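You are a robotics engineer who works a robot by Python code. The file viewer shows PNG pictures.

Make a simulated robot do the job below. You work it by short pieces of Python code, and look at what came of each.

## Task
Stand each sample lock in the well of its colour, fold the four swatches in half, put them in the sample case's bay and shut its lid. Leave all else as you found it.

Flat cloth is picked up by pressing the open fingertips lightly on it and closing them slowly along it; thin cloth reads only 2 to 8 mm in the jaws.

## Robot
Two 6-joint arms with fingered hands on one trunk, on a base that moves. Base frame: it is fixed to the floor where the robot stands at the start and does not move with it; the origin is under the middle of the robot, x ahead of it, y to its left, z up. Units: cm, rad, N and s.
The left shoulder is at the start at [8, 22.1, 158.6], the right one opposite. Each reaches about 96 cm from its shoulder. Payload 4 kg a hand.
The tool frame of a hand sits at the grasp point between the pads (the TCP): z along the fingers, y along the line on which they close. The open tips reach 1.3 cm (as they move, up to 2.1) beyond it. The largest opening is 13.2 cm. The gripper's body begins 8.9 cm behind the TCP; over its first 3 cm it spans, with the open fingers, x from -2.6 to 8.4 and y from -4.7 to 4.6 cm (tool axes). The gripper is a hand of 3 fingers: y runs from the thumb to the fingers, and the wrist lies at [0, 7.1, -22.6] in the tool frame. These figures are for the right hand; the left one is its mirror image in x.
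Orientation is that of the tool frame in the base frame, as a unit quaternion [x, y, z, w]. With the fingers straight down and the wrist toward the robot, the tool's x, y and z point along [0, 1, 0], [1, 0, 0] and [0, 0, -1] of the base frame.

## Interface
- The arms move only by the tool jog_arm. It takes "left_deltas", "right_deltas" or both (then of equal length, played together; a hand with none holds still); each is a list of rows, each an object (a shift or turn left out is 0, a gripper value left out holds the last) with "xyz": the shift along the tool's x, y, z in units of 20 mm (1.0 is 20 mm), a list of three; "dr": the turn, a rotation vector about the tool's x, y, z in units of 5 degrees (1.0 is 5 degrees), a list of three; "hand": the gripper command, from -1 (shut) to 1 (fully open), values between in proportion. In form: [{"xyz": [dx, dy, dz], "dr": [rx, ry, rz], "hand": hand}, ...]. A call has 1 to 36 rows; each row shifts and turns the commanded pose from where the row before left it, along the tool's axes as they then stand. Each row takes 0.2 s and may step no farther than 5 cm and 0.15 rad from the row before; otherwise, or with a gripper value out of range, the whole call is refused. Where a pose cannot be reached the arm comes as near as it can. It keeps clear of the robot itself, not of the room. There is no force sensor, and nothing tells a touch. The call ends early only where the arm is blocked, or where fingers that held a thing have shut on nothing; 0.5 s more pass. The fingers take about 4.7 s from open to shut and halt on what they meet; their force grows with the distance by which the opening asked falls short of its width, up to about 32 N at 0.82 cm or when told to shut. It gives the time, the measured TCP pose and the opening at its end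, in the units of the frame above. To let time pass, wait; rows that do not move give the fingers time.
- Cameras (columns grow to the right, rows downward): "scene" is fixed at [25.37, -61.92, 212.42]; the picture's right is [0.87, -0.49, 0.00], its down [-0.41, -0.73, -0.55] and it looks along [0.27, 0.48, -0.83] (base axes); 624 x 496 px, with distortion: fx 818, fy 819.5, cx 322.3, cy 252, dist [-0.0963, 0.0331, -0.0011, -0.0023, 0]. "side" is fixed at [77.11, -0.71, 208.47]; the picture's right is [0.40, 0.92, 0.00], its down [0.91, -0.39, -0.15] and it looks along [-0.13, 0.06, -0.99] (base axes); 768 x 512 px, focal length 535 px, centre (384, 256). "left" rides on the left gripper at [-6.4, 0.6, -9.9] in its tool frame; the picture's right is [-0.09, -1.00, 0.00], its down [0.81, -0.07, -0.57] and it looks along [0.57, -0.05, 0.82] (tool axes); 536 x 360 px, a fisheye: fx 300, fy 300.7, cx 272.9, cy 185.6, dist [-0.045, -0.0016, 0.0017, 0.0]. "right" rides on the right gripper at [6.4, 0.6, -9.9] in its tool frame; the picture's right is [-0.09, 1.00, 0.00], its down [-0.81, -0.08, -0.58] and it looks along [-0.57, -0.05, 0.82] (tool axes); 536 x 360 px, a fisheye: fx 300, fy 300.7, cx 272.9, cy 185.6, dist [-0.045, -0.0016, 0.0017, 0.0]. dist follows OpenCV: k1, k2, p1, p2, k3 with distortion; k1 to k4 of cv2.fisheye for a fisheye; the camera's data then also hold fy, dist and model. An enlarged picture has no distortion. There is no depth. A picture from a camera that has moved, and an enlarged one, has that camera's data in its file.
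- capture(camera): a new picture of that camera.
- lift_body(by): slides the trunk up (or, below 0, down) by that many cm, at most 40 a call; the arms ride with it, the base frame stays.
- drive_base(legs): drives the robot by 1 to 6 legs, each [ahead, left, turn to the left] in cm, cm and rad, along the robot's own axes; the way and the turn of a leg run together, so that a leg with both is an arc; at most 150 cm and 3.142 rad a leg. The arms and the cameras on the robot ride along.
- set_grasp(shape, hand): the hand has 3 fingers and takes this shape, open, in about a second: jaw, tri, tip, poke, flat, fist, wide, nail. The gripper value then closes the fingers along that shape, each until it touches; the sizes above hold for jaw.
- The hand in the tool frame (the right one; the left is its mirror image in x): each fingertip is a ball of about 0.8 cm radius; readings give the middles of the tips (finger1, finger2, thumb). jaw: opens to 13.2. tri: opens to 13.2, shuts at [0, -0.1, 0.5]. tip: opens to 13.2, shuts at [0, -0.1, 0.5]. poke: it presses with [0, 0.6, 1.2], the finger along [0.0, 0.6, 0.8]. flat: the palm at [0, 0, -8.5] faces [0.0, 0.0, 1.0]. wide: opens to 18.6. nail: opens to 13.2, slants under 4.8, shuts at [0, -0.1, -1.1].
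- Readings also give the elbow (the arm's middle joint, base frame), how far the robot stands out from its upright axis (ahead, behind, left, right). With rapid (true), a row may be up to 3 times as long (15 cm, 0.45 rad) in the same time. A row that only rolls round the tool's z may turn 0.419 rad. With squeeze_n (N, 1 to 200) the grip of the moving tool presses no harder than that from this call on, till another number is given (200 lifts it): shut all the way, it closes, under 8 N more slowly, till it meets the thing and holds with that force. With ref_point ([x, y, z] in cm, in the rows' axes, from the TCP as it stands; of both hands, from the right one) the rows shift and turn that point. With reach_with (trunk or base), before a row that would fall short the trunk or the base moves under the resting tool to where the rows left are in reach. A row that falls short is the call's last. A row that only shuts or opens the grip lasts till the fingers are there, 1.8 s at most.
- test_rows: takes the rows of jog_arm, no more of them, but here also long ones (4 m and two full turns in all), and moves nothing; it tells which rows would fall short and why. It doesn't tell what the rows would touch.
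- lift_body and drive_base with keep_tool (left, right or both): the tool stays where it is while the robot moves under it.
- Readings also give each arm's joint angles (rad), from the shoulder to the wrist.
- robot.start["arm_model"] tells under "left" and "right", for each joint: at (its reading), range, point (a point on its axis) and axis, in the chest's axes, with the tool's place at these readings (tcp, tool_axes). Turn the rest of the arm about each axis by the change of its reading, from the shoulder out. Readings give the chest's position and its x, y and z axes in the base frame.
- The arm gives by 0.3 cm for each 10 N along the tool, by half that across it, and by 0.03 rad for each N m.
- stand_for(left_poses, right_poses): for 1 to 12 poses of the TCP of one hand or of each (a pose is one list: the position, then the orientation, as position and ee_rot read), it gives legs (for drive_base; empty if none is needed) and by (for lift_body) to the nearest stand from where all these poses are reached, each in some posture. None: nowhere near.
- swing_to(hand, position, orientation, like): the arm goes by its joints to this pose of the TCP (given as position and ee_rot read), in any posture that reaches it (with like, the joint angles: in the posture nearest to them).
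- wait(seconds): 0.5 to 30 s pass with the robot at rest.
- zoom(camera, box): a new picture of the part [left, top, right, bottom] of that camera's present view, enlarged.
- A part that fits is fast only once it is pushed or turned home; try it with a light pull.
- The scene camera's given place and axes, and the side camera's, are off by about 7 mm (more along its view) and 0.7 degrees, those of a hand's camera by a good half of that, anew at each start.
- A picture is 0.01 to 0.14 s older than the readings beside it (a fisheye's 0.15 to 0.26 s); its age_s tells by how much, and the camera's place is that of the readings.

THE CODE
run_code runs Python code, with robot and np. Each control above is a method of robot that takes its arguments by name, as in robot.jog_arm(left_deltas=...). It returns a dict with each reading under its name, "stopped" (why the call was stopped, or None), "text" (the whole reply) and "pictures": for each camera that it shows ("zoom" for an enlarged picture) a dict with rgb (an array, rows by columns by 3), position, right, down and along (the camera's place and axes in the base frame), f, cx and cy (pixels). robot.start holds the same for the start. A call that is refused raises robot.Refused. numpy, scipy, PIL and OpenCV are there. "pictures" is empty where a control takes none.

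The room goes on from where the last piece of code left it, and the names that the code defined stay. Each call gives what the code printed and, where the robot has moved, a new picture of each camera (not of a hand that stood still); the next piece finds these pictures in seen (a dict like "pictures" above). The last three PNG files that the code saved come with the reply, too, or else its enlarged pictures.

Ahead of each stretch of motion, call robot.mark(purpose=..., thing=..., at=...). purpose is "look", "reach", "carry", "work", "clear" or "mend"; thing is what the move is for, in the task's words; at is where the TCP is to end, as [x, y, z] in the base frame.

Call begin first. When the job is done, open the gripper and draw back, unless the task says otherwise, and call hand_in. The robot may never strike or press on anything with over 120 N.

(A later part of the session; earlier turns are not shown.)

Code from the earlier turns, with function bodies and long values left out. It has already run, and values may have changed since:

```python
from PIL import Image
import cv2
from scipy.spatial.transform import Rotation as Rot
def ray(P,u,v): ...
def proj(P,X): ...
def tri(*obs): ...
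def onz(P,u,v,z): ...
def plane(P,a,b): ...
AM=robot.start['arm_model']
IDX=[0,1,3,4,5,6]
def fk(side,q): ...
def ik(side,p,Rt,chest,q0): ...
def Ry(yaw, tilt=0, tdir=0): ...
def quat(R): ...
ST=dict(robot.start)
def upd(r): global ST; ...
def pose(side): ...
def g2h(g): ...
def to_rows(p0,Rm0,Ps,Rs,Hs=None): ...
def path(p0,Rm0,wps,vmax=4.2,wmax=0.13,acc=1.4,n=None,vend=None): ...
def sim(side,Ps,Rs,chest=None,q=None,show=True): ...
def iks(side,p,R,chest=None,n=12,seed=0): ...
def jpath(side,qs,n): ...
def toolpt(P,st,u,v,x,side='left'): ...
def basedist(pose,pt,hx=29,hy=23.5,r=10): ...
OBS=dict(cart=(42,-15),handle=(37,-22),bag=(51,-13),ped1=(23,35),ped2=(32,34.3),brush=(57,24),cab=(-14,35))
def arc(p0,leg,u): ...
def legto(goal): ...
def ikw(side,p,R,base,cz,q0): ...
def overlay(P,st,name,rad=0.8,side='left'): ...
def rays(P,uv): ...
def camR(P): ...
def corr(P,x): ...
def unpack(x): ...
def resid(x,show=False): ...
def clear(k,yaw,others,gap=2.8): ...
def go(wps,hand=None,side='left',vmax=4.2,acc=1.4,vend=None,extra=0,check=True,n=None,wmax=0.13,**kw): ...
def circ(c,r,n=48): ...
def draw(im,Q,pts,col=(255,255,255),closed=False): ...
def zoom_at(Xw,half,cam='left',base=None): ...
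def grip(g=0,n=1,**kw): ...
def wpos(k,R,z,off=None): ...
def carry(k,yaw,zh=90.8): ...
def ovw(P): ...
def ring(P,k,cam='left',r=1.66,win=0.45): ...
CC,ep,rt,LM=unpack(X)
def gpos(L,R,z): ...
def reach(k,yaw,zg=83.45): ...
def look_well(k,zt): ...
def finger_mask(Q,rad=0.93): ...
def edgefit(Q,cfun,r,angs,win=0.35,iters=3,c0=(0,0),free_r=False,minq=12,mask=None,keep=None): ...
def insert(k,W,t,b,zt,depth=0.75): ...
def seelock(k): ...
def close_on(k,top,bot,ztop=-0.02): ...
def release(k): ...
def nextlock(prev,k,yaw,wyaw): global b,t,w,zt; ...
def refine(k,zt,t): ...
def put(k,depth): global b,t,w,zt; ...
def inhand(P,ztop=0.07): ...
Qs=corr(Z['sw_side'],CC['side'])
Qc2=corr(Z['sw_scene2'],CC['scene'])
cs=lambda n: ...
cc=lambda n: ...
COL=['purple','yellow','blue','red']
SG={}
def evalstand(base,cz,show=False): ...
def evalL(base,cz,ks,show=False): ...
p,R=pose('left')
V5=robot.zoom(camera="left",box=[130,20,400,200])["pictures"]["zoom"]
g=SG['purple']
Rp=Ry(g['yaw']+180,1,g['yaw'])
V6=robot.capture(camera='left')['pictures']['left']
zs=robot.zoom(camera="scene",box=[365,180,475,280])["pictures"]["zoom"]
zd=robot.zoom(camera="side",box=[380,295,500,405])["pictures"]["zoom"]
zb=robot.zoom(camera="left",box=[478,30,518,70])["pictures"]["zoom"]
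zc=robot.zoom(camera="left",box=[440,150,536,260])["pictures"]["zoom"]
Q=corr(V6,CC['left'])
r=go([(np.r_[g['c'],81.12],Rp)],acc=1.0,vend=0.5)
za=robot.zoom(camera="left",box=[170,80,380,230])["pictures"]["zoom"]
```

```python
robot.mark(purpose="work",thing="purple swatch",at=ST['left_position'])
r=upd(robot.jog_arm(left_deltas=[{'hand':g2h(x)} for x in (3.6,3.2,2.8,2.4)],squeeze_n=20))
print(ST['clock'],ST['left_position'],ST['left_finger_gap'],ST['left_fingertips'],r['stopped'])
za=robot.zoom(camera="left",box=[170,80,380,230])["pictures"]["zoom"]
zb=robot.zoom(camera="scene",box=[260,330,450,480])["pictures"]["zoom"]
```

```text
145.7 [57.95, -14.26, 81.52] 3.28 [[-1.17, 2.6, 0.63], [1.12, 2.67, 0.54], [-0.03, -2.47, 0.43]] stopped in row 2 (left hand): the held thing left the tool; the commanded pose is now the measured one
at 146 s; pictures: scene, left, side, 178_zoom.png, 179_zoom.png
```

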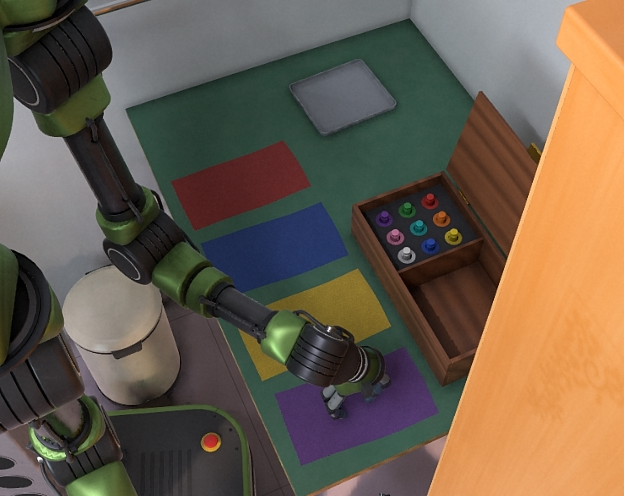

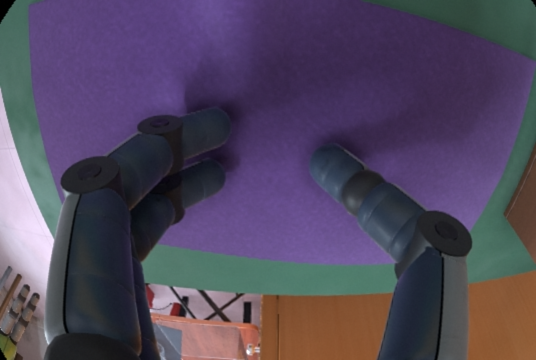

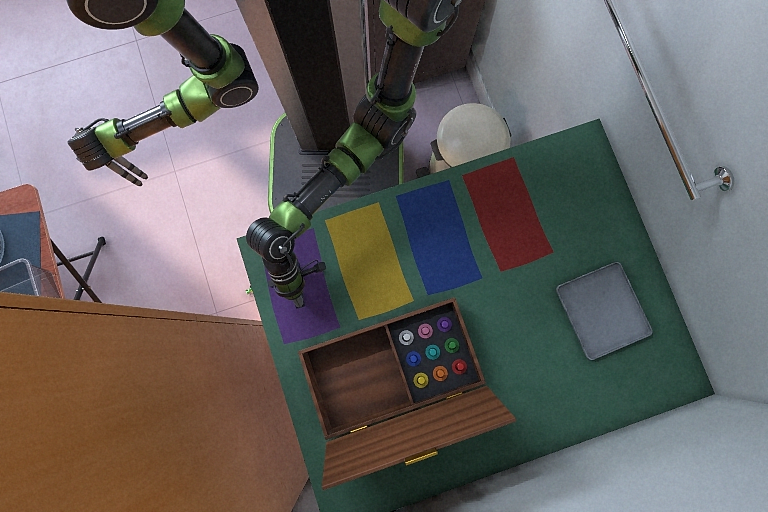

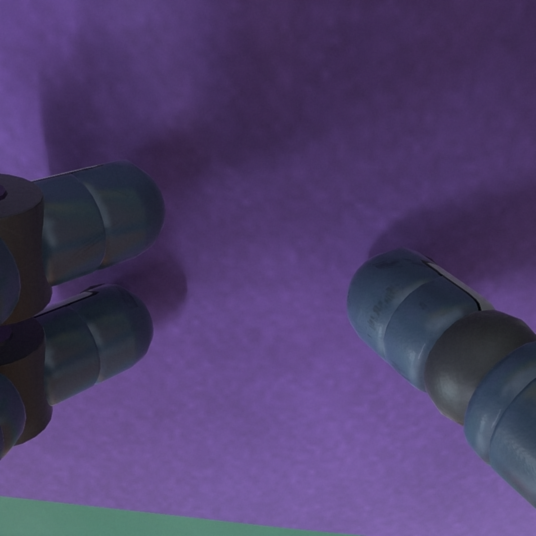

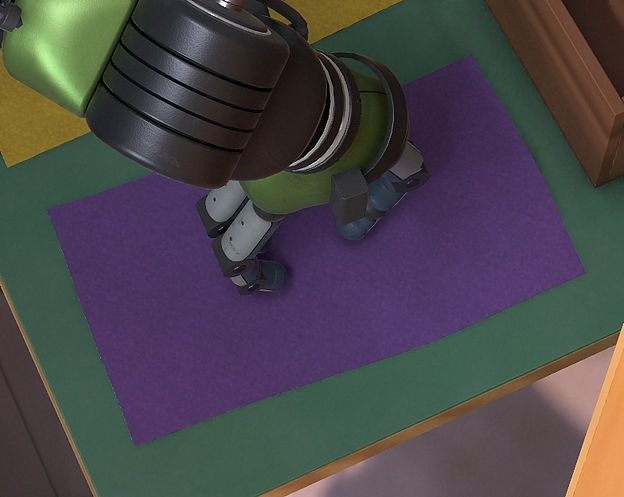

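```python
r=upd(robot.jog_arm(left_deltas=[{'xyz':[0,0,0.18/2]},{'hand':-1}],squeeze_n=20))
print(ST['clock'],ST['left_position'],ST['left_finger_gap'],ST['left_fingertips'],r['stopped'])
za=robot.zoom(camera="left",box=[170,80,380,230])["pictures"]["zoom"]
zb=robot.zoom(camera="scene",box=[260,330,450,480])["pictures"]["zoom"]
```

```text
148.5 [57.97, -14.23, 81.21] 0.7 [[-1.19, -0.2, 0.21], [1.24, -0.08, 0.11], [-0.06, -1.3, 0.06]] None
at 149 s; pictures: scene, left, side, 182_zoom.png, 183_zoom.png
```

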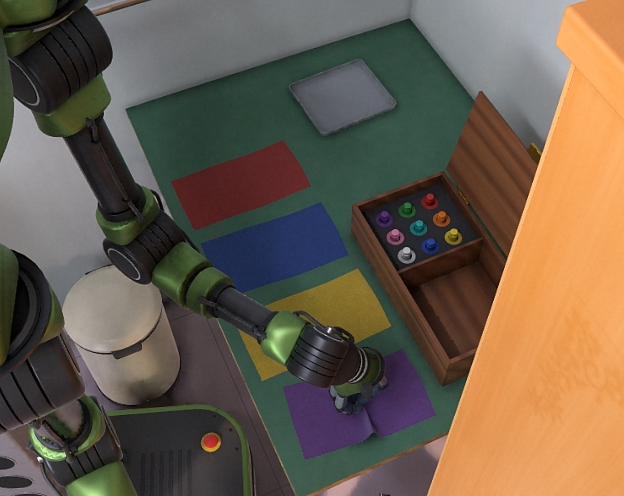

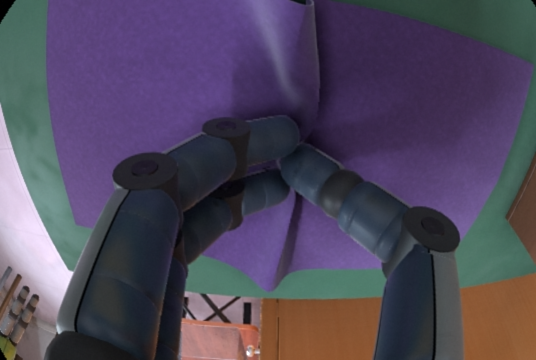

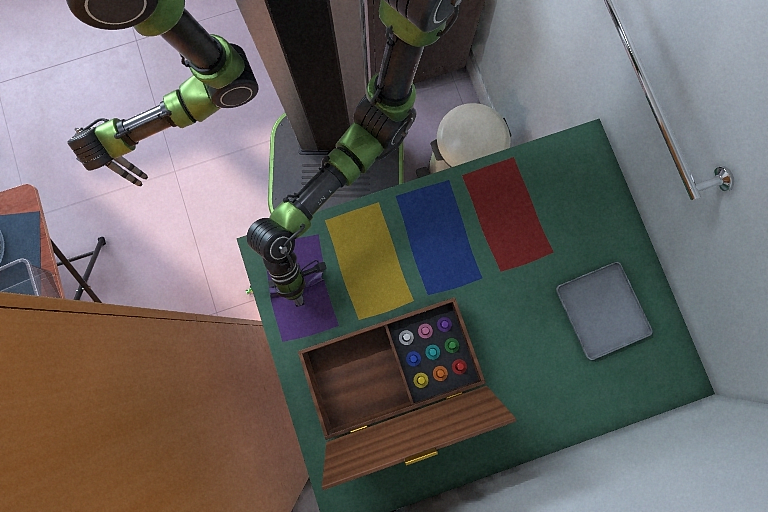

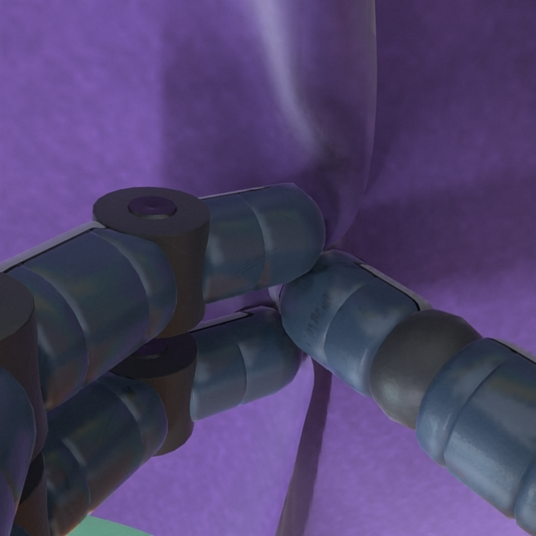

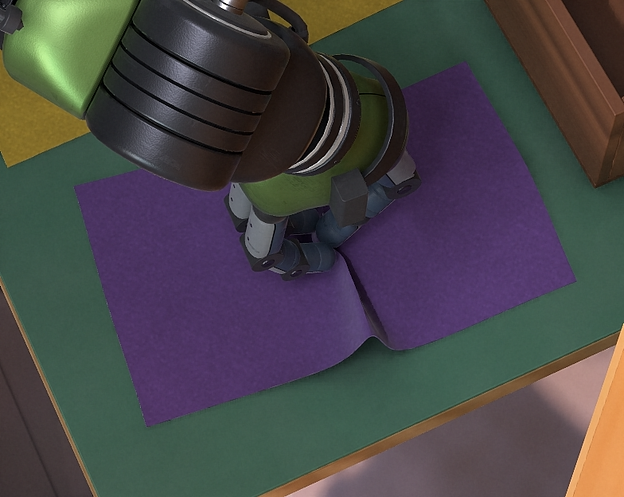

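```python
def sp(k,s,z): g=SG[k];return np.r_[g['n']+s*g['u'],z]
robot.mark(purpose="work",thing="purple swatch",at=sp('purple',6,94.6).tolist())
Rv=Ry(g['yaw']+180)
r=go([(sp('purple',12.6,87),Rv),(sp('purple',10.5,92),Rv),(sp('purple',6,94.8),Rv)],vmax=2.0,acc=0.6)
print(ST['left_fingertips'])
zb=robot.zoom(camera="scene",box=[230,300,450,480])["pictures"]["zoom"]
zb=robot.zoom(camera="side",box=[220,190,370,340])["pictures"]["zoom"]
```

```text
rows 12 t 151.3 at [ 51.18 -13.2   94.81] err [0.01 0.07 0.01] ang 0.006 gap 0.69 stopped None
[[-1.19, -0.2, 0.21], [1.24, -0.08, 0.11], [-0.06, -1.3, 0.06]]
at 152 s; pictures: scene, left, side, 186_zoom.png, 187_zoom.png
```

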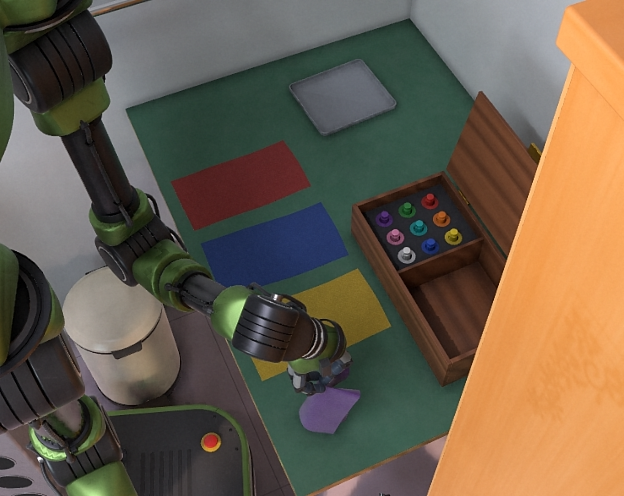

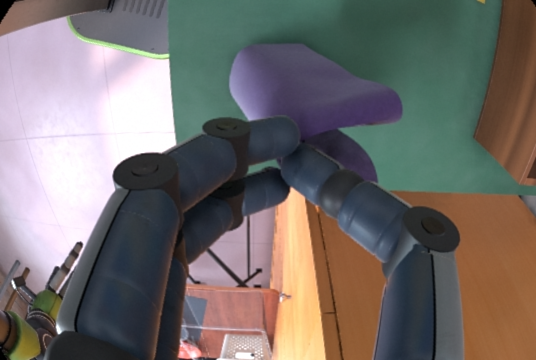

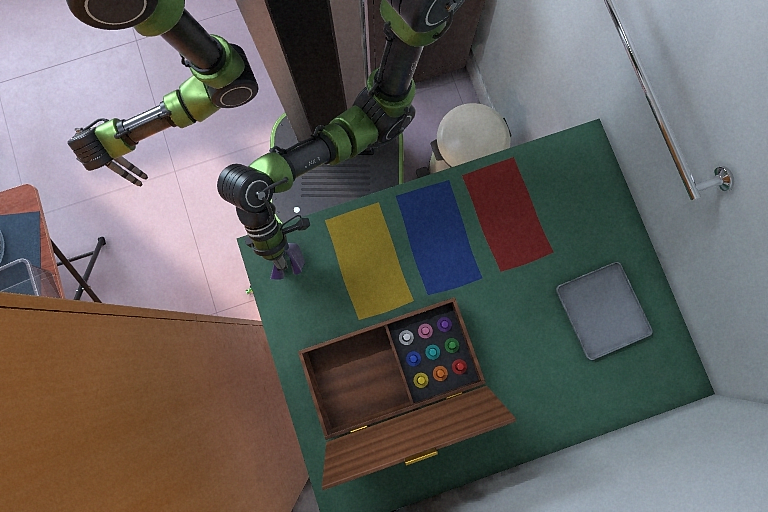

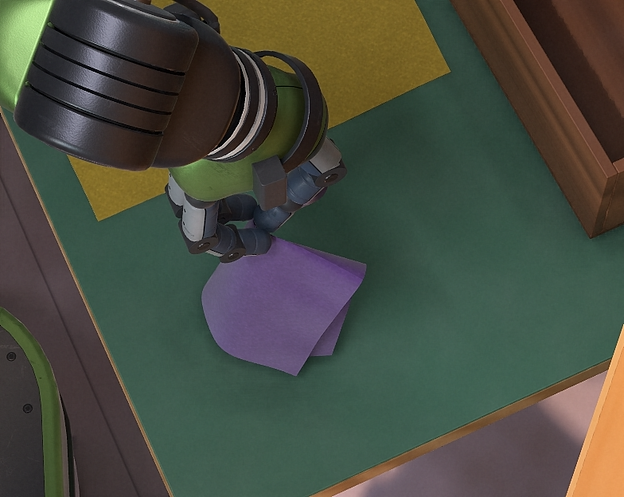

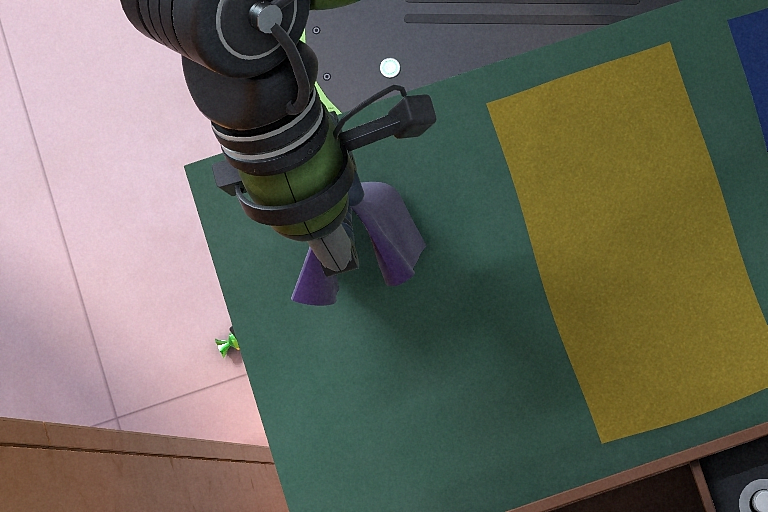

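```python
za=robot.zoom(camera="left",box=[210,20,420,200])["pictures"]["zoom"]
zb=robot.zoom(camera="scene",box=[280,360,380,445])["pictures"]["zoom"]
zc=robot.zoom(camera="side",box=[245,215,330,295])["pictures"]["zoom"]
Image.fromarray(np.hstack([cv2.convertScaleAbs(a['rgb'][:497],alpha=1.5) for a in (za,zb,zc)])).save('o.png')
```

```text
at 154 s; pictures: o.png
```

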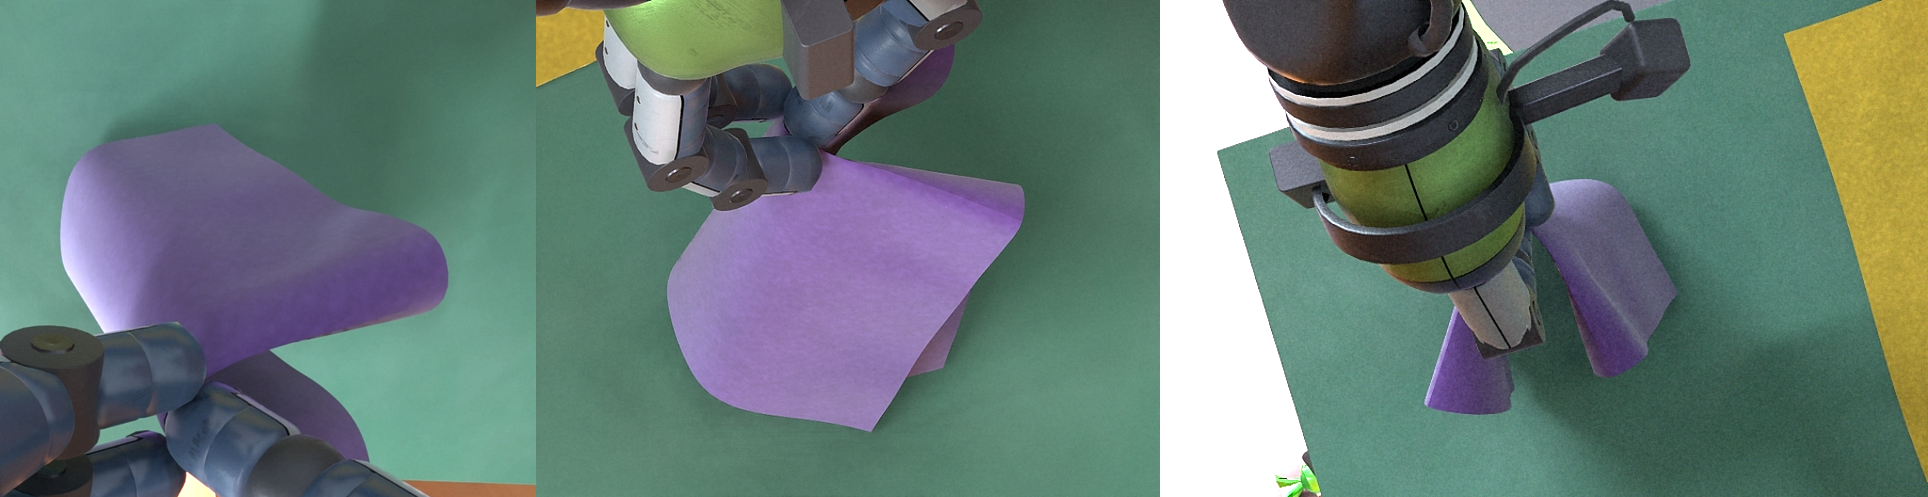

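```python
robot.mark(purpose="work",thing="purple swatch",at=sp('purple',5.5,84).tolist())
r=go([(sp('purple',13,95.3),Rv),(sp('purple',19,94.3),Rv),(sp('purple',16,91),Rv),(sp('purple',11,87.3),Rv),(sp('purple',5.5,84),Rv)],vmax=2.0,acc=0.6)
def looks(bs=[250,340,400,470],bd=[235,205,345,315],bl=[170,0,536,300]):
    za=robot.zoom(camera="left",box=bl)["pictures"]["zoom"]
    zb=robot.zoom(camera="scene",box=bs)["pictures"]["zoom"]
    zc=robot.zoom(camera="side",box=bd)["pictures"]["zoom"]
    Image.fromarray(np.hstack([cv2.convertScaleAbs(a['rgb'][:496],alpha=1.4) for a in (za,zb,zc)])).save('o.png')
    return za,zb,zc
looks();
```

```text
rows 19 t 157.7 at [ 50.61 -13.25  83.96] err [-0.06 -0.05 -0.04] ang 0.005 gap 0.68 stopped None
at 158 s; pictures: scene, left, side, o.png
```

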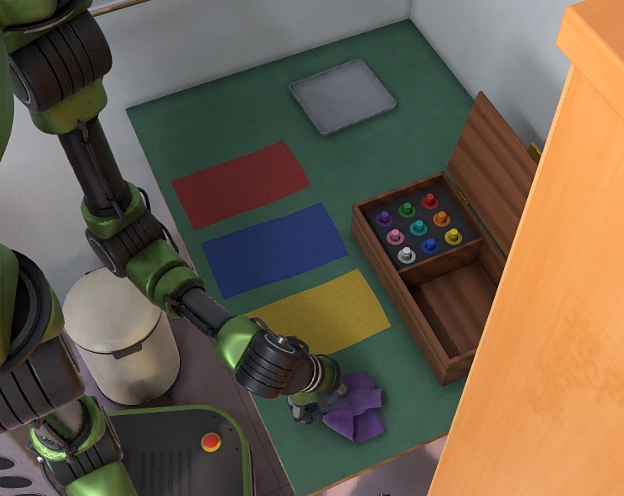

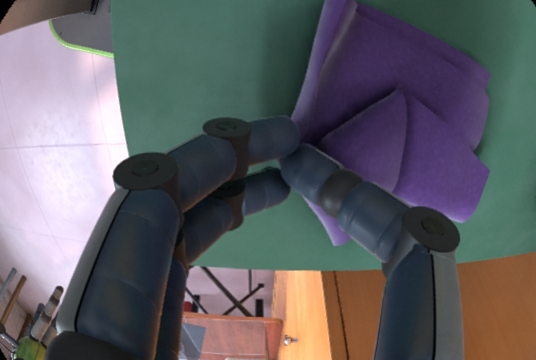

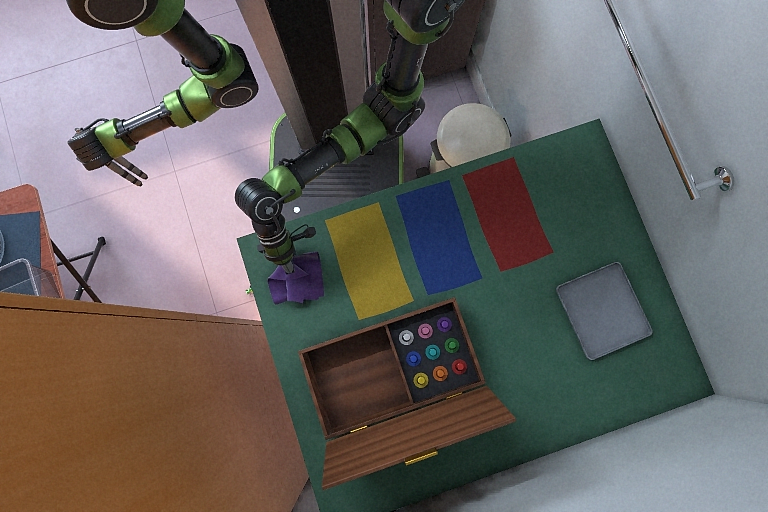

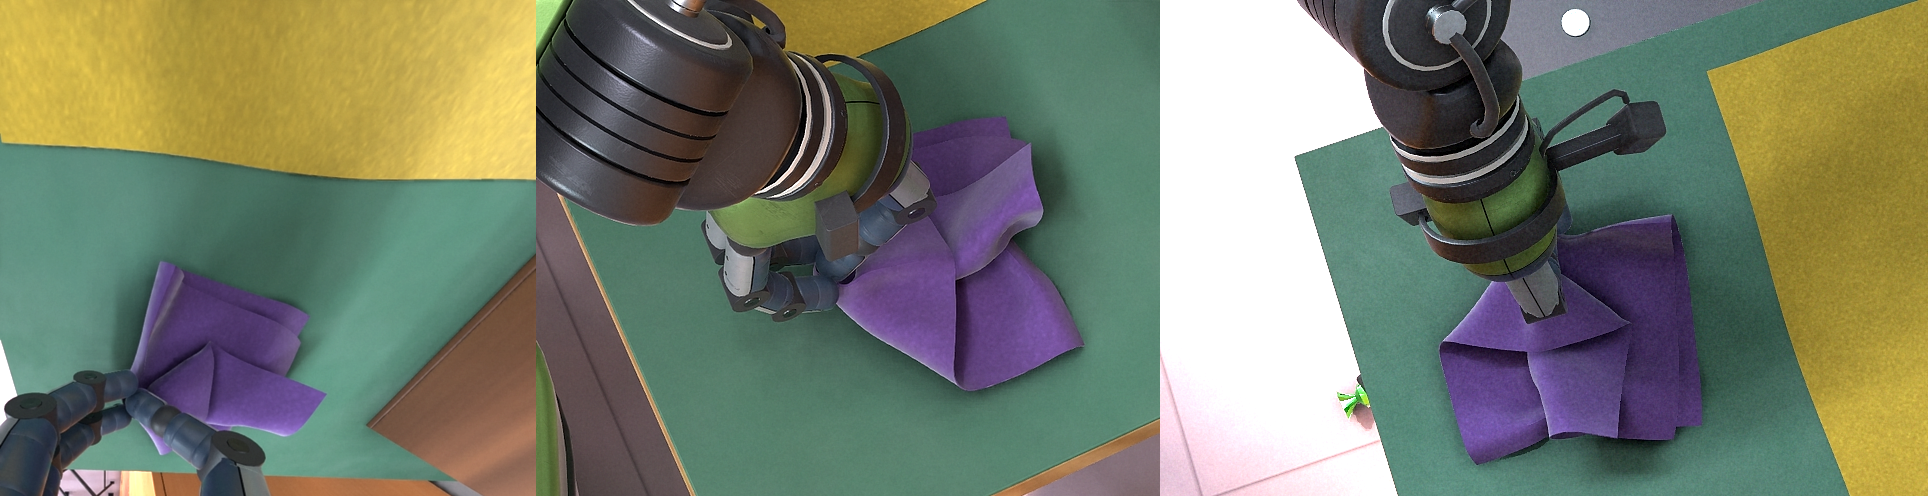

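```python
robot.mark(purpose="clear",thing="purple swatch",at=sp('purple',6,88).tolist())
p,R=pose('left')
Ps=[sp('purple',4.9,83.3),sp('purple',4.3,82.6),sp('purple',4.1,82.4)]
r=upd(robot.jog_arm(left_deltas=to_rows(p,R,Ps,[Rv]*3)+[{'hand':g2h(2.6)}]))
print(r['stopped'],ST['left_finger_gap'])
r=go([(sp('purple',3.6,86),Rv),(sp('purple',5,89),Rv)],vmax=2.5,acc=0.8)
Lk=looks(bs=[270,350,400,465],bd=[245,225,335,315],bl=[230,20,480,220]);
```

```text
None 2.6
rows 6 t 161.2 at [ 50.2  -13.2   88.99] err [ 0.02 -0.06 -0.01] ang 0.006 gap 2.5 stopped None
at 161 s; pictures: scene, left, side, o.png
```

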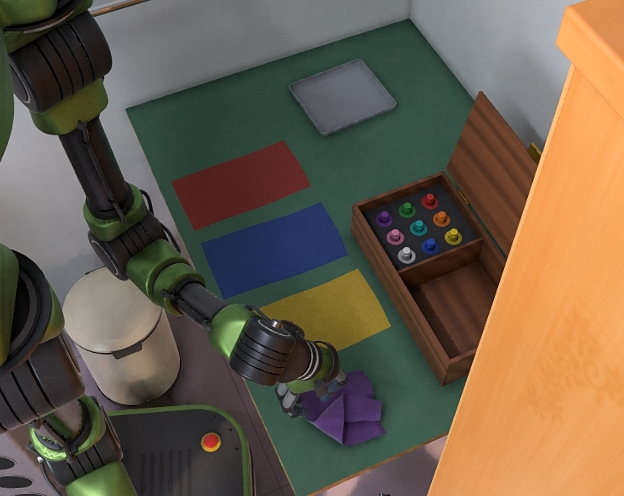

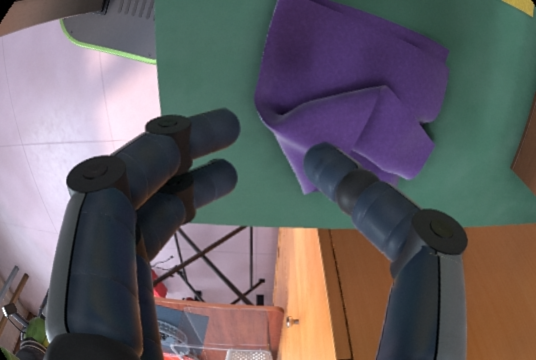

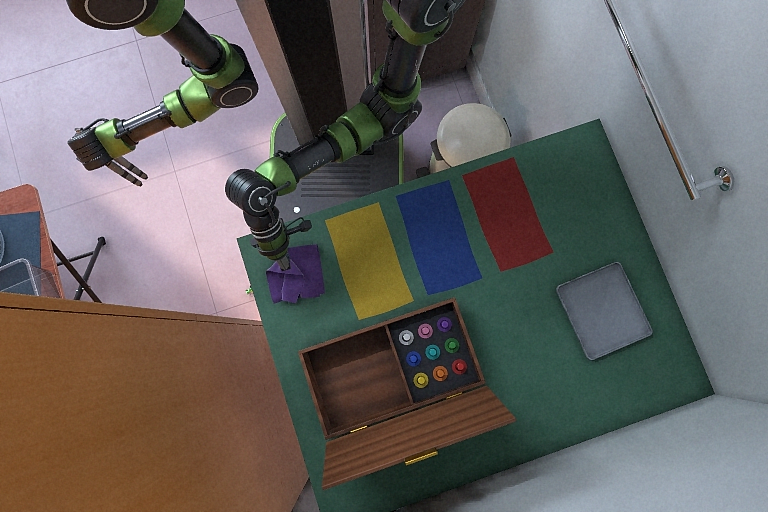

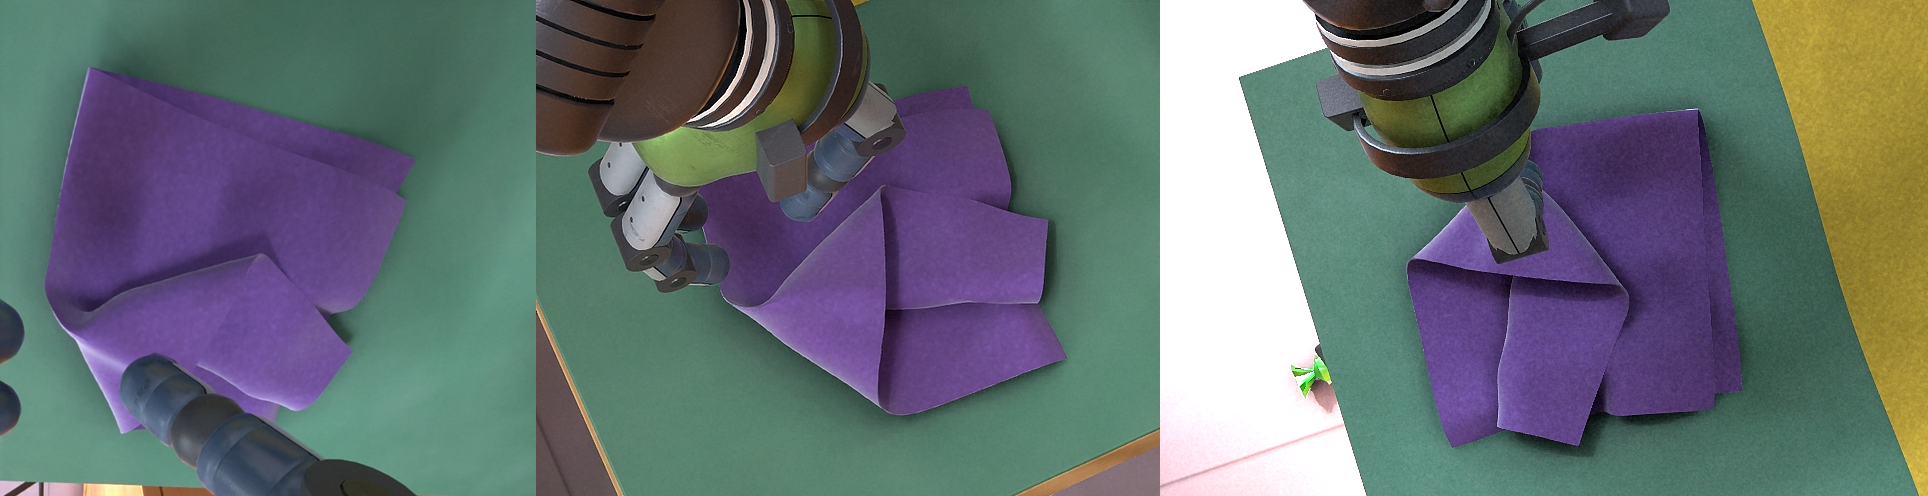

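```python
p,R=pose('left')
Qb=corr(Lk[1],CC['scene']);Qd=corr(Lk[2],CC['side'])
X3,e=tri((Qb,781-536,145),(Qd,1338-1160,100));print('box',R.T@(X3-p),e)
hb=robot.zoom(camera="scene",box=[200,290,380,440])["pictures"]["zoom"]
hd=robot.zoom(camera="side",box=[205,150,335,290])["pictures"]["zoom"]
out=[]
for P,cam in ((hb,'scene'),(hd,'side')):
    Q=corr(P,CC[cam]);im=cv2.convertScaleAbs(P['rgb'],alpha=1.5)
    for c,rad in (((0,7.1,-22.6),5.5),((0,2.6,-17.2),4.5),((0,0,-12),4.5),((5,0.6,-13),1.8),((-7.2,0.6,-11),2.2)):
        c=p+R@np.array(c);d=c-Q['position'];d/=np.linalg.norm(d);a=np.cross(d,[1,0,0]);a/=np.linalg.norm(a);b=np.cross(d,a);th=np.linspace(0,2*np.pi,50)
        draw(im,Q,c+rad*(np.outer(np.cos(th),a)+np.outer(np.sin(th),b)),(255,255,0))
    out.append(im[:496])
Image.fromarray(np.hstack(out)).save('o.png')
Ql=corr(Lk[0],CC['left'])
print('tip',tri((Ql,262,255),(Qb,883-536,186),(Qd,1628-1160,291)))
print('left end',tri((Ql,90,68),(Qd,1698-1160,110)))
print('top corner R',tri((Ql,351,351),(Qb,1048-536,219),(Qd,1578-1160,446)))
print('bot corner R',tri((Qb,1066-536,358),(Qd,1452-1160,447)))
print('bot corner L',tri((Ql,416,158),(Qb,967-536,86),(Qd,1742-1160,390)))
print('top corner L',tri((Ql,405,199),(Qb,989-536,110),(Qd,1714-1160,409)))
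print('diag R',tri((Qb,893-536,414),(Qd,1407-1160,264)),'old pinch',tri((Ql,72,335),(Qb,738-536,305)))
```

```text
box [  3.53  -0.11 -13.31] [0.14, 0.14]
tip (array([ 57.11, -11.9 ,  81.81]), [0.15, 0.16, 0.12])
left end (array([50.98, -6.24, 80.93]), [0.04, 0.04])
top corner R (array([ 62.22, -16.26,  81.24]), [0.08, 0.01, 0.07])
bot corner R (array([ 60.06, -21.26,  80.01]), [0.0, 0.0])
bot corner L (array([62.69, -9.13, 80.24]), [0.06, 0.05, 0.06])
top corner L (array([ 62.94, -10.51,  80.11]), [0.03, 0.02, 0.04])
diag R (array([ 52.46, -20.13,  81.2 ]), [0.23, 0.23]) old pinch (array([ 49.65, -14.18,  83.16]), [0.52, 0.52])
at 161 s; pictures: o.png
```

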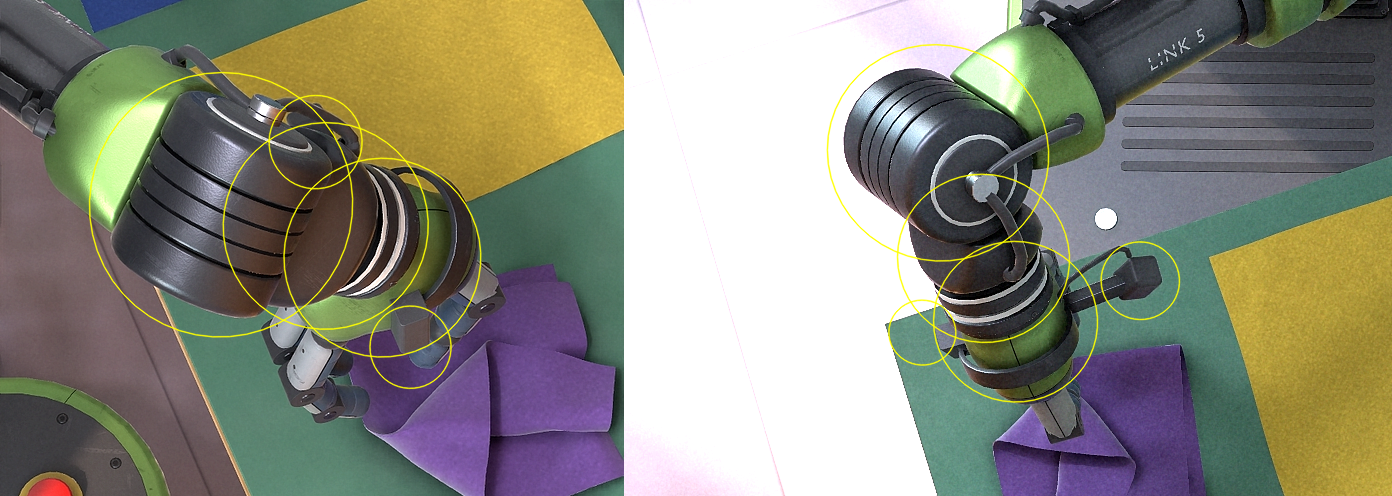

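```python
def Rh(side,yaw,lean=0,pitch=0):
    # lean>0: the wrist goes to the camera's (outer) side; pitch>0: the wrist goes to the fingers' side
    s=1 if side=='left' else -1
    return Ry(yaw)@Rot.from_euler('y',s*lean,degrees=True).as_matrix()@Rot.from_euler('x',pitch,degrees=True).as_matrix()
print(Rh('left',180,10)@[0,0,-10],Rh('right',180,10)@[0,0,-10],Rh('left',180,0,10)@[0,0,-10])
def body(side,p,R,pts,gap=4):
    s=1 if side=='left' else -1;h=gap/2
    L=[((0,7.1,-22.6),5.4),((0,2.6,-17.2),3.6),((0,0,-13),3.4),((0,2.3,-10.8),2.8),((0,-2.3,-10.8),2.8),((3.4*s,0,-13),1.5),((-7*s,.6,-11),2.2),((-4*s,.6,-12),1.2)]
    for x in (-1.2,1.2): L+=[((x,h+.75,.5),.85),((x,h*.8+2.4,-1.3),1.15),((x,h*.4+4.1,-4.5),1.3),((x,4,-7.5),1.3)]
    L+=[((0,-h-.85,.4),.85),((0,-h*.8-2.2,-1.6),1.1),((0,-h*.4-4.5,-4.6),1.3),((0,-4,-7.5),1.3)]
    C=[p+R@np.array(c) for c,r in L];r=[r for c,r in L]
    for u,rr in ((0,6.5),(.2,6),(.4,4.8),(.6,3.8),(.8,4.4)): C.append(pts[3]+(pts[5]-pts[3])*u);r.append(rr)
    return np.array(C),np.array(r)
def bdist(A,B): return (np.linalg.norm(A[0][:,None]-B[0][None],axis=2)-A[1][:,None]-B[1][None]).min()
def ikauto(side,p,R,base,cz,j7=None):
    sg=1 if side=='left' else -1
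    C=Rot.from_euler('z',base[2]).as_matrix();sh=C@[7.5,22.1*sg,0]+[base[0],base[1],cz];wv=p+R@[0,7.1,-22.6]-sh
    hd=np.arctan2(wv[1],wv[0]);rel=(np.arctan2(R[1,1],R[0,1])-hd+np.pi)%(2*np.pi)-np.pi
    if j7 is None: j7=np.sign(rel)*sg
    return ikw(side,p,R,base,cz,[sg*(hd-base[2]),0.3,0,1.6,0.4*j7,-1.3,2.3*j7])
def lane(k):
    if k=='bay':
        u=np.array([0.9966,-0.082]);c=np.array([84.8,-8.7]);S_=[(-9,104,0),(-5,95,0),(4.5,85,10)]
    else:
        g=SG[k];u=g['u'];c=g['c'];S_=[(0,81.3,0),(-6,95,0),(6,83,0)] if k!='purple' else [(-7,81.3,0),(-6,95,0),(6,83,0)]
    v=np.array([-u[1],u[0]]);return [(np.r_[c+s*u+5*v,z],np.r_[c+s*u-5*v,z],tl) for s,z,tl in S_]
def evalpair(k,base,cz,yl,yr,ll=4,lr=4,jl=1,jr=-1):
    ml=mr=cl=9
    for pl,pr,tl in lane(k):
        T=Rot.from_euler('y',-tl,degrees=True).as_matrix()
        Rl=T@Rh('left',yl,ll);Rr=T@Rh('right',yr,lr)
        a=ikauto('left',pl,Rl,base,cz,jl);b=ikauto('right',pr,Rr,base,cz,jr)
        ml=min(ml,a[2] if a[1]<.05 else -a[1]/10);mr=min(mr,b[2] if b[1]<.05 else -b[1]/10)
        cl=min(cl,bdist(body('left',pl,Rl,a[3]),body('right',pr,Rr,b[3])))
    return round(float(ml),2),round(float(mr),2),round(float(cl),1)
for base,cz in (([11,3,0],138),([11,3,0.15],135)):
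    print(base,cz,{k:round(float(basedist(np.array(base),v)),1) for k,v in OBS.items() if basedist(np.array(base),v)<6})
    for k in COL+['bay']:
        print(k,'pos',[(yl,evalpair(k,base,cz,yl,168)) for yl in (165,150,135,120)],'neg',evalpair(k,base,cz,170,168,jl=-1))
```

```text
[0.   1.74 9.85] [-0.   -1.74  9.85] [-1.74  0.    9.85]
[11, 3, 0] 138 {'cart': 2.8, 'handle': 3.5}
purple pos [(165, (-1.2, 0.08, 2.1)), (150, (-0.73, 0.08, 2.4)), (135, (-0.26, 0.08, 2.8)), (120, (0.11, 0.08, 2.5))] neg (0.45, 0.08, 2.1)
yellow pos [(165, (-0.52, 0.35, 2.2)), (150, (-0.07, 0.35, 2.5)), (135, (0.2, 0.35, 3.0)), (120, (0.33, 0.35, 2.4))] neg (0.05, 0.35, 2.1)
blue pos [(165, (0.18, 0.33, 2.1)), (150, (0.33, 0.33, 2.4)), (135, (0.21, 0.33, 2.9)), (120, (0.08, 0.33, 2.5))] neg (-0.67, 0.33, -0.4)
red pos [(165, (0.3, -0.25, 0.9)), (150, (0.18, -0.25, 1.9)), (135, (0.04, -0.25, 2.3)), (120, (-0.22, -0.25, 2.0))] neg (-1.45, -0.25, -5.6)
bay pos [(165, (-0.66, 0.16, 2.1)), (150, (-0.17, 0.16, 2.5)), (135, (-0.19, 0.16, 3.0)), (120, (-0.27, 0.16, 2.4))] neg (-0.11, 0.16, 2.1)
[11, 3, 0.15] 135 {'cart': 2.7, 'handle': 5.4, 'ped2': 5.7}
purple pos [(165, (-1.17, 0.02, 2.1)), (150, (-0.7, 0.02, 2.4)), (135, (-0.22, 0.02, 2.8)), (120, (0.13, 0.02, 2.5))] neg (0.4, 0.02, 2.1)
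yellow pos [(165, (-0.55, 0.2, 2.2)), (150, (-0.09, 0.2, 2.5)), (135, (0.18, 0.2, 3.0)), (120, (0.26, 0.2, 2.4))] neg (0.04, 0.2, 2.1)
blue pos [(165, (0.11, 0.22, 2.1)), (150, (0.28, 0.22, 2.4)), (135, (0.17, 0.22, 2.9)), (120, (0.05, 0.22, 2.5))] neg (-0.63, 0.22, 0.1)
red pos [(165, (0.27, 0.35, 1.3)), (150, (0.16, 0.35, 2.3)), (135, (0.03, 0.35, 3.0)), (120, (-0.23, 0.35, 2.4))] neg (-1.34, 0.35, -4.4)
bay pos [(165, (-0.64, 0.12, 2.1)), (150, (-0.29, 0.12, 2.5)), (135, (-0.34, 0.12, 3.0)), (120, (-0.42, 0.12, 2.4))] neg (-0.27, 0.12, 2.1)
at 161 s; pictures: none, as the robot has not moved
```

```python
def rodr(a,t):
    K=np.array([[0,-a[2],a[1]],[a[2],0,-a[0]],[-a[1],a[0],0]]);return np.eye(3)+np.sin(t)*K+(1-np.cos(t))*K@K
KIN={}
for side in ('left','right'):
    P0,R0_,pts=fk(side,np.zeros(7));m=AM[side];axs=[];Racc=np.eye(3)
    for i in range(7):
        a=np.array(m['axis'][i],float)
        if i==2: axs.append(a);continue
        a/=np.linalg.norm(a);axs.append(Racc@a);Racc=Racc@rodr(a,-m['at'][i])
    KIN[side]=dict(pts=pts,ax=axs,R=R0_,w=R0_.T@(pts[5]-P0),lo=np.array([r[0] for r in m['range']]),hi=np.array([r[1] for r in m['range']]))
    print(side,pts[[1,3,5]],np.array(axs),KIN[side]['w'])
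def fastik(side,p,R,base,cz):
    K=KIN[side];sg=1 if side=='left' else -1
    c,s=np.cos(base[2]),np.sin(base[2]);C=np.array([[c,-s,0],[s,c,0],[0,0,1]]);o=np.array([base[0]+0.2,base[1],cz])
    Rc=C.T@R;w=C.T@(p+R@K['w']-o)-K['pts'][1]
    u=K['pts'][3]-K['pts'][1];f=K['pts'][5]-K['pts'][3];l1=np.hypot(u[0],u[2]);l2=np.hypot(f[0],f[2])
    h=np.hypot(w[0],w[1]);d=np.hypot(h,w[2]);over=d-(l1+l2-0.3);d=min(d,l1+l2-0.01)
    a0=np.arctan2(w[2],h);a1=a0-np.arccos(np.clip((l1*l1+d*d-l2*l2)/(2*l1*d),-1,1));a2=a0+np.arccos(np.clip((l2*l2+d*d-l1*l1)/(2*l2*d),-1,1))
    q=np.zeros(7);hd=np.arctan2(w[1],w[0]);q[0]=sg*hd;q[1]=a1-np.arctan2(u[2],u[0]);q[3]=a2-np.arctan2(f[2],f[0])-q[1]
    A=K['ax'];R3=rodr(A[0],q[0])@rodr(A[1],q[1]+q[3]);M=R3.T@Rc@K['R'].T
    a5,a6,a7=A[4],A[5],A[6];t=M@a7;n=np.cross(a6,a5)
    off=np.arctan2(a7@n,a7@a5)
    e=-np.arccos(np.clip(t@a5,-1,1));q[5]=(e-off+np.pi)%(2*np.pi)-np.pi
    t0=rodr(a6,q[5])@a7;pa=t0-a5*(t0@a5);pb=t-a5*(t@a5);q[4]=np.arctan2(np.cross(pa,pb)@a5,pa@pb)
    M7=(rodr(a5,q[4])@rodr(a6,q[5])).T@M;v=np.cross(a7,a6);v/=np.linalg.norm(v);v2=M7@v;q[6]=np.arctan2(np.cross(v,v2)@a7,v@v2)
    el=K['pts'][1]+l1*np.array([np.cos(a1)*np.cos(hd),np.cos(a1)*np.sin(hd),np.sin(a1)])
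    pts=np.zeros((7,3));pts[3]=C@el+o;pts[5]=p+R@K['w']
    return q,over,pts
def marg(side,q,over,j7):
    K=KIN[side];q=q.copy()
    if q[6]*j7<-1.2: q[6]+=2*np.pi*j7
    m=np.minimum(q-K['lo'],K['hi']-q)[IDX];return min(m.min(),-over/15)
p,R=pose('left');print(fastik('left',p,R,ST['robot x, y, heading'],141.13)[:2],ST['left_joint angles'])
p,R=pose('right');print(fastik('right',p,R,ST['robot x, y, heading'],141.13)[:2],ST['right_joint angles'])
```

```text
left [[  7.5   21.96   0.05]
 [ 11.41  22.   -37.44]
 [  7.73  22.03 -71.65]] [[-0. -0.  1.]
 [-0. -1. -0.]
 [ 0.  0.  0.]
 [-0. -1. -0.]
 [-0. -0.  1.]
 [-0. -1. -0.]
 [-0. -0.  1.]] [  0.     7.07 -22.56]
right [[  7.5  -22.2    0.02]
 [ 11.41 -22.18 -37.47]
 [  7.73 -22.14 -71.68]] [[ 0.  0. -1.]
 [-0. -1. -0.]
 [ 0.  0.  0.]
 [-0. -1. -0.]
 [ 0.  0. -1.]
 [-0. -1. -0.]
 [ 0.  0. -1.]] [  0.01   7.07 -22.56]
(array([-0.89,  0.03,  0.  ,  1.88, -0.63, -1.59, -2.09]), np.float64(-23.30865002440631)) [-0.895, 0.024, 0.0, 1.888, -0.639, -1.602, -2.084]
(array([ 1.14, -0.3 ,  0.  ,  1.76, -0.65, -1.16, -1.93]), np.float64(-20.279916256943388)) [1.161, -0.295, 0.0, 1.768, -0.644, -1.15, -1.948]
at 161 s; pictures: none, as the robot has not moved
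```

```python
import itertools,time
def sidem(side,k,base,cz,yaw,j7,lean=4):
    m=9;Rb=Rh(side,yaw,lean)
    for pl,pr,tl in LANE[k]:
        R=TT[tl]@Rb
        q,over,_=fastik(side,pl if side=='left' else pr,R,base,cz);m=min(m,marg(side,q,over,j7))
    return m
LANE={k:lane(k) for k in COL+['bay']};TT={tl:Rot.from_euler('y',-tl,degrees=True).as_matrix() for tl in (0,10)}
t0=time.time();res=[]
for x,y,h in itertools.product((8,11,14,17),(-4,0,4,8),(-0.3,-0.15,0,0.15,0.3)):
    b=np.array([x,y,h])
    if min(basedist(b,v,hx=28) for v in OBS.values())<2.2: continue
    for cz in (124,129,134,139):
        d={}
        for k in COL+['bay']:
            mr=sidem('right',k,b,cz,166,-1)
            best=max(((sidem('left',k,b,cz,yl,1),yl) for yl in {'purple':(115,125),'yellow':(130,140,150),'blue':(150,165),'red':(155,168),'bay':(125,135,145,155)}[k]))
            d[k]=(round(best[0],2),best[1],round(mr,2))
        res.append((b,cz,d))
print(time.time()-t0,len(res))
sc=lambda d,ks:min(min(d[k][0],d[k][2]) for k in ks)
for ks in (COL+['bay'],['yellow','blue','red','bay'],['purple','yellow','bay'],['red','bay'],['yellow','blue','red'],['bay']):
    print(ks)
    for b,cz,d in sorted(res,key=lambda r:-sc(r[2],ks))[:3]: print('  ',b,cz,sc(d,ks),{k:tuple(float(x) for x in d[k]) for k in d})
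```

```text
1.2690207958221436 132
['purple', 'yellow', 'blue', 'red', 'bay']
   [11  4  0] 129 0.0 {'purple': (0.1, 115.0, 0.0), 'yellow': (0.14, 130.0, 0.1), 'blue': (0.08, 150.0, 0.12), 'red': (0.1, 168.0, 0.02), 'bay': (0.03, 135.0, 0.14)}
   [11.    8.   -0.15] 129 0.0 {'purple': (0.03, 115.0, 0.0), 'yellow': (0.07, 130.0, 0.15), 'blue': (0.08, 150.0, 0.16), 'red': (0.07, 168.0, 0.03), 'bay': (0.11, 125.0, 0.1)}
   [14.    8.   -0.15] 134 -0.0 {'purple': (0.03, 115.0, -0.0), 'yellow': (0.1, 130.0, 0.23), 'blue': (0.08, 150.0, 0.23), 'red': (0.17, 168.0, 0.04), 'bay': (0.16, 125.0, 0.11)}
['yellow', 'blue', 'red', 'bay']
   [14  8  0] 129 0.05 {'purple': (0.02, 115.0, -0.07), 'yellow': (0.05, 130.0, 0.07), 'blue': (0.09, 150.0, 0.07), 'red': (0.08, 168.0, 0.19), 'bay': (0.07, 125.0, 0.08)}
   [14.    8.   -0.15] 134 0.04 {'purple': (0.03, 115.0, -0.0), 'yellow': (0.1, 130.0, 0.23), 'blue': (0.08, 150.0, 0.23), 'red': (0.17, 168.0, 0.04), 'bay': (0.16, 125.0, 0.11)}
   [11.    8.   -0.15] 129 0.03 {'purple': (0.03, 115.0, 0.0), 'yellow': (0.07, 130.0, 0.15), 'blue': (0.08, 150.0, 0.16), 'red': (0.07, 168.0, 0.03), 'bay': (0.11, 125.0, 0.1)}
['purple', 'yellow', 'bay']
   [ 8.    0.   -0.15] 129 0.11 {'purple': (0.15, 115.0, 0.16), 'yellow': (0.11, 140.0, 0.17), 'blue': (0.12, 165.0, 0.24), 'red': (0.09, 168.0, -0.47), 'bay': (0.14, 135.0, 0.11)}
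   [14.    4.   -0.15] 139 0.11 {'purple': (0.11, 115.0, 0.13), 'yellow': (0.21, 130.0, 0.37), 'blue': (0.19, 150.0, 0.34), 'red': (0.28, 168.0, -0.29), 'bay': (0.11, 125.0, 0.19)}
   [11.    4.   -0.15] 134 0.1 {'purple': (0.12, 115.0, 0.11), 'yellow': (0.2, 130.0, 0.28), 'blue': (0.18, 150.0, 0.28), 'red': (0.18, 168.0, -0.27), 'bay': (0.1, 135.0, 0.17)}
['red', 'bay']
   [14  8  0] 129 0.07 {'purple': (0.02, 115.0, -0.07), 'yellow': (0.05, 130.0, 0.07), 'blue': (0.09, 150.0, 0.07), 'red': (0.08, 168.0, 0.19), 'bay': (0.07, 125.0, 0.08)}
   [14.    8.   -0.15] 134 0.04 {'purple': (0.03, 115.0, -0.0), 'yellow': (0.1, 130.0, 0.23), 'blue': (0.08, 150.0, 0.23), 'red': (0.17, 168.0, 0.04), 'bay': (0.16, 125.0, 0.11)}
   [11.    8.   -0.15] 129 0.03 {'purple': (0.03, 115.0, 0.0), 'yellow': (0.07, 130.0, 0.15), 'blue': (0.08, 150.0, 0.16), 'red': (0.07, 168.0, 0.03), 'bay': (0.11, 125.0, 0.1)}
['yellow', 'blue', 'red']
   [8.  4.  0.3] 134 0.14 {'purple': (0.24, 115.0, -0.02), 'yellow': (0.27, 130.0, 0.14), 'blue': (0.3, 150.0, 0.18), 'red': (0.34, 168.0, 0.18), 'bay': (-0.62, 155.0, 0.1)}
   [11.   4.   0.3] 139 0.14 {'purple': (0.24, 115.0, -0.04), 'yellow': (0.3, 130.0, 0.17), 'blue': (0.35, 150.0, 0.25), 'red': (0.41, 168.0, 0.14), 'bay': (-0.57, 155.0, 0.12)}
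   [14.   4.   0.3] 139 0.11 {'purple': (0.23, 115.0, -0.08), 'yellow': (0.28, 130.0, 0.11), 'blue': (0.36, 150.0, 0.21), 'red': (0.4, 168.0, 0.24), 'bay': (-0.4, 155.0, 0.12)}
['bay']
   [ 8.    0.   -0.15] 124 0.18 {'purple': (0.06, 115.0, 0.02), 'yellow': (-0.03, 140.0, 0.05), 'blue': (-0.04, 165.0, 0.15), 'red': (-0.02, 168.0, -0.38), 'bay': (0.18, 125.0, 0.2)}
   [14.   4.  -0.3] 134 0.17 {'purple': (0.05, 115.0, 0.12), 'yellow': (0.03, 130.0, 0.28), 'blue': (0.04, 150.0, 0.29), 'red': (0.1, 168.0, -0.31), 'bay': (0.19, 125.0, 0.17)}
   [14.    4.   -0.15] 134 0.17 {'purple': (0.07, 115.0, 0.09), 'yellow': (0.12, 130.0, 0.25), 'blue': (0.1, 150.0, 0.23), 'red': (0.15, 168.0, -0.15), 'bay': (0.21, 125.0, 0.17)}
at 161 s; pictures: none, as the robot has not moved
```

```python
CALR=[(robot.zoom(camera="right",box=box)["pictures"]["zoom"],dict(ST)) for box in ([400,105,500,215],[60,150,150,240])]
goal=np.array([13.3,6.6,-0.1]);leg,p0=legto(goal);print(leg)
cl={k:round(min(basedist(arc(p0,leg,u),v,hx=28) for u in np.linspace(0,1,20)),1) for k,v in OBS.items()};print(cl)
assert min(cl.values())>2
robot.mark(purpose="mend",thing="purple swatch",at=[51.3,-3,89])
r=upd(robot.drive_base(legs=[leg.tolist()]));print(r['text'])
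zb=robot.zoom(camera="scene",box=[295,362,395,455])["pictures"]["zoom"]
zc=robot.zoom(camera="side",box=[255,235,335,315])["pictures"]["zoom"]
za=robot.zoom(camera="left",box=[200,130,440,340])["pictures"]["zoom"]
Image.fromarray(np.hstack([cv2.convertScaleAbs(a['rgb'][:496],alpha=1.5) for a in (za,zb,zc)])).save('o.png')
```

```text
[-3.43 -1.9   0.32]
{'cart': np.float64(3.6), 'handle': np.float64(3.3), 'bag': np.float64(11.3), 'ped1': np.float64(4.0), 'ped2': np.float64(5.9), 'brush': np.float64(11.3), 'cab': np.float64(7.0)}
clock: 162.7
left_position: [51.28, -2.79, 88.95]
left_ee_rot: [0.77, -0.638, -0.002, -0.002]
left_finger_gap: 2.5
left_shape: jaw
left_fingertips: [[-1.19, 2.12, 0.46], [1.2, 2.11, 0.58], [-0.05, -2.11, 0.4]]
left_joint angles: [-0.895, 0.023, 0.0, 1.888, -0.641, -1.6, -2.082]
left_elbow: [26.0, 24.0, 103.7]
right_position: [22.51, -46.57, 74.4]
right_ee_rot: [0.349, 0.937, 0.0, -0.001]
right_finger_gap: 13.19
right_shape: jaw
right_fingertips: [[1.16, 7.41, 0.45], [-1.26, 7.39, 0.48], [-0.03, -7.51, 0.37]]
right_joint angles: [1.159, -0.295, 0.0, 1.768, -0.644, -1.15, -1.946]
right_elbow: [16.8, -9.1, 104.2]
trunk travel left (down, up): [-66.4, 17.6]
robot x, y, heading: [13.12, 6.83, -0.105]
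stands out: [45.0, 29.0, 32.0, 60.0]
chest position: [13.5, 6.64, 141.13]
chest axes: [[0.9948, -0.1018, -0.0014], [0.1018, 0.9948, 0.0008], [0.0013, -0.0009, 1.0]]
at 163 s; pictures: scene, right, left, side, o.png
```

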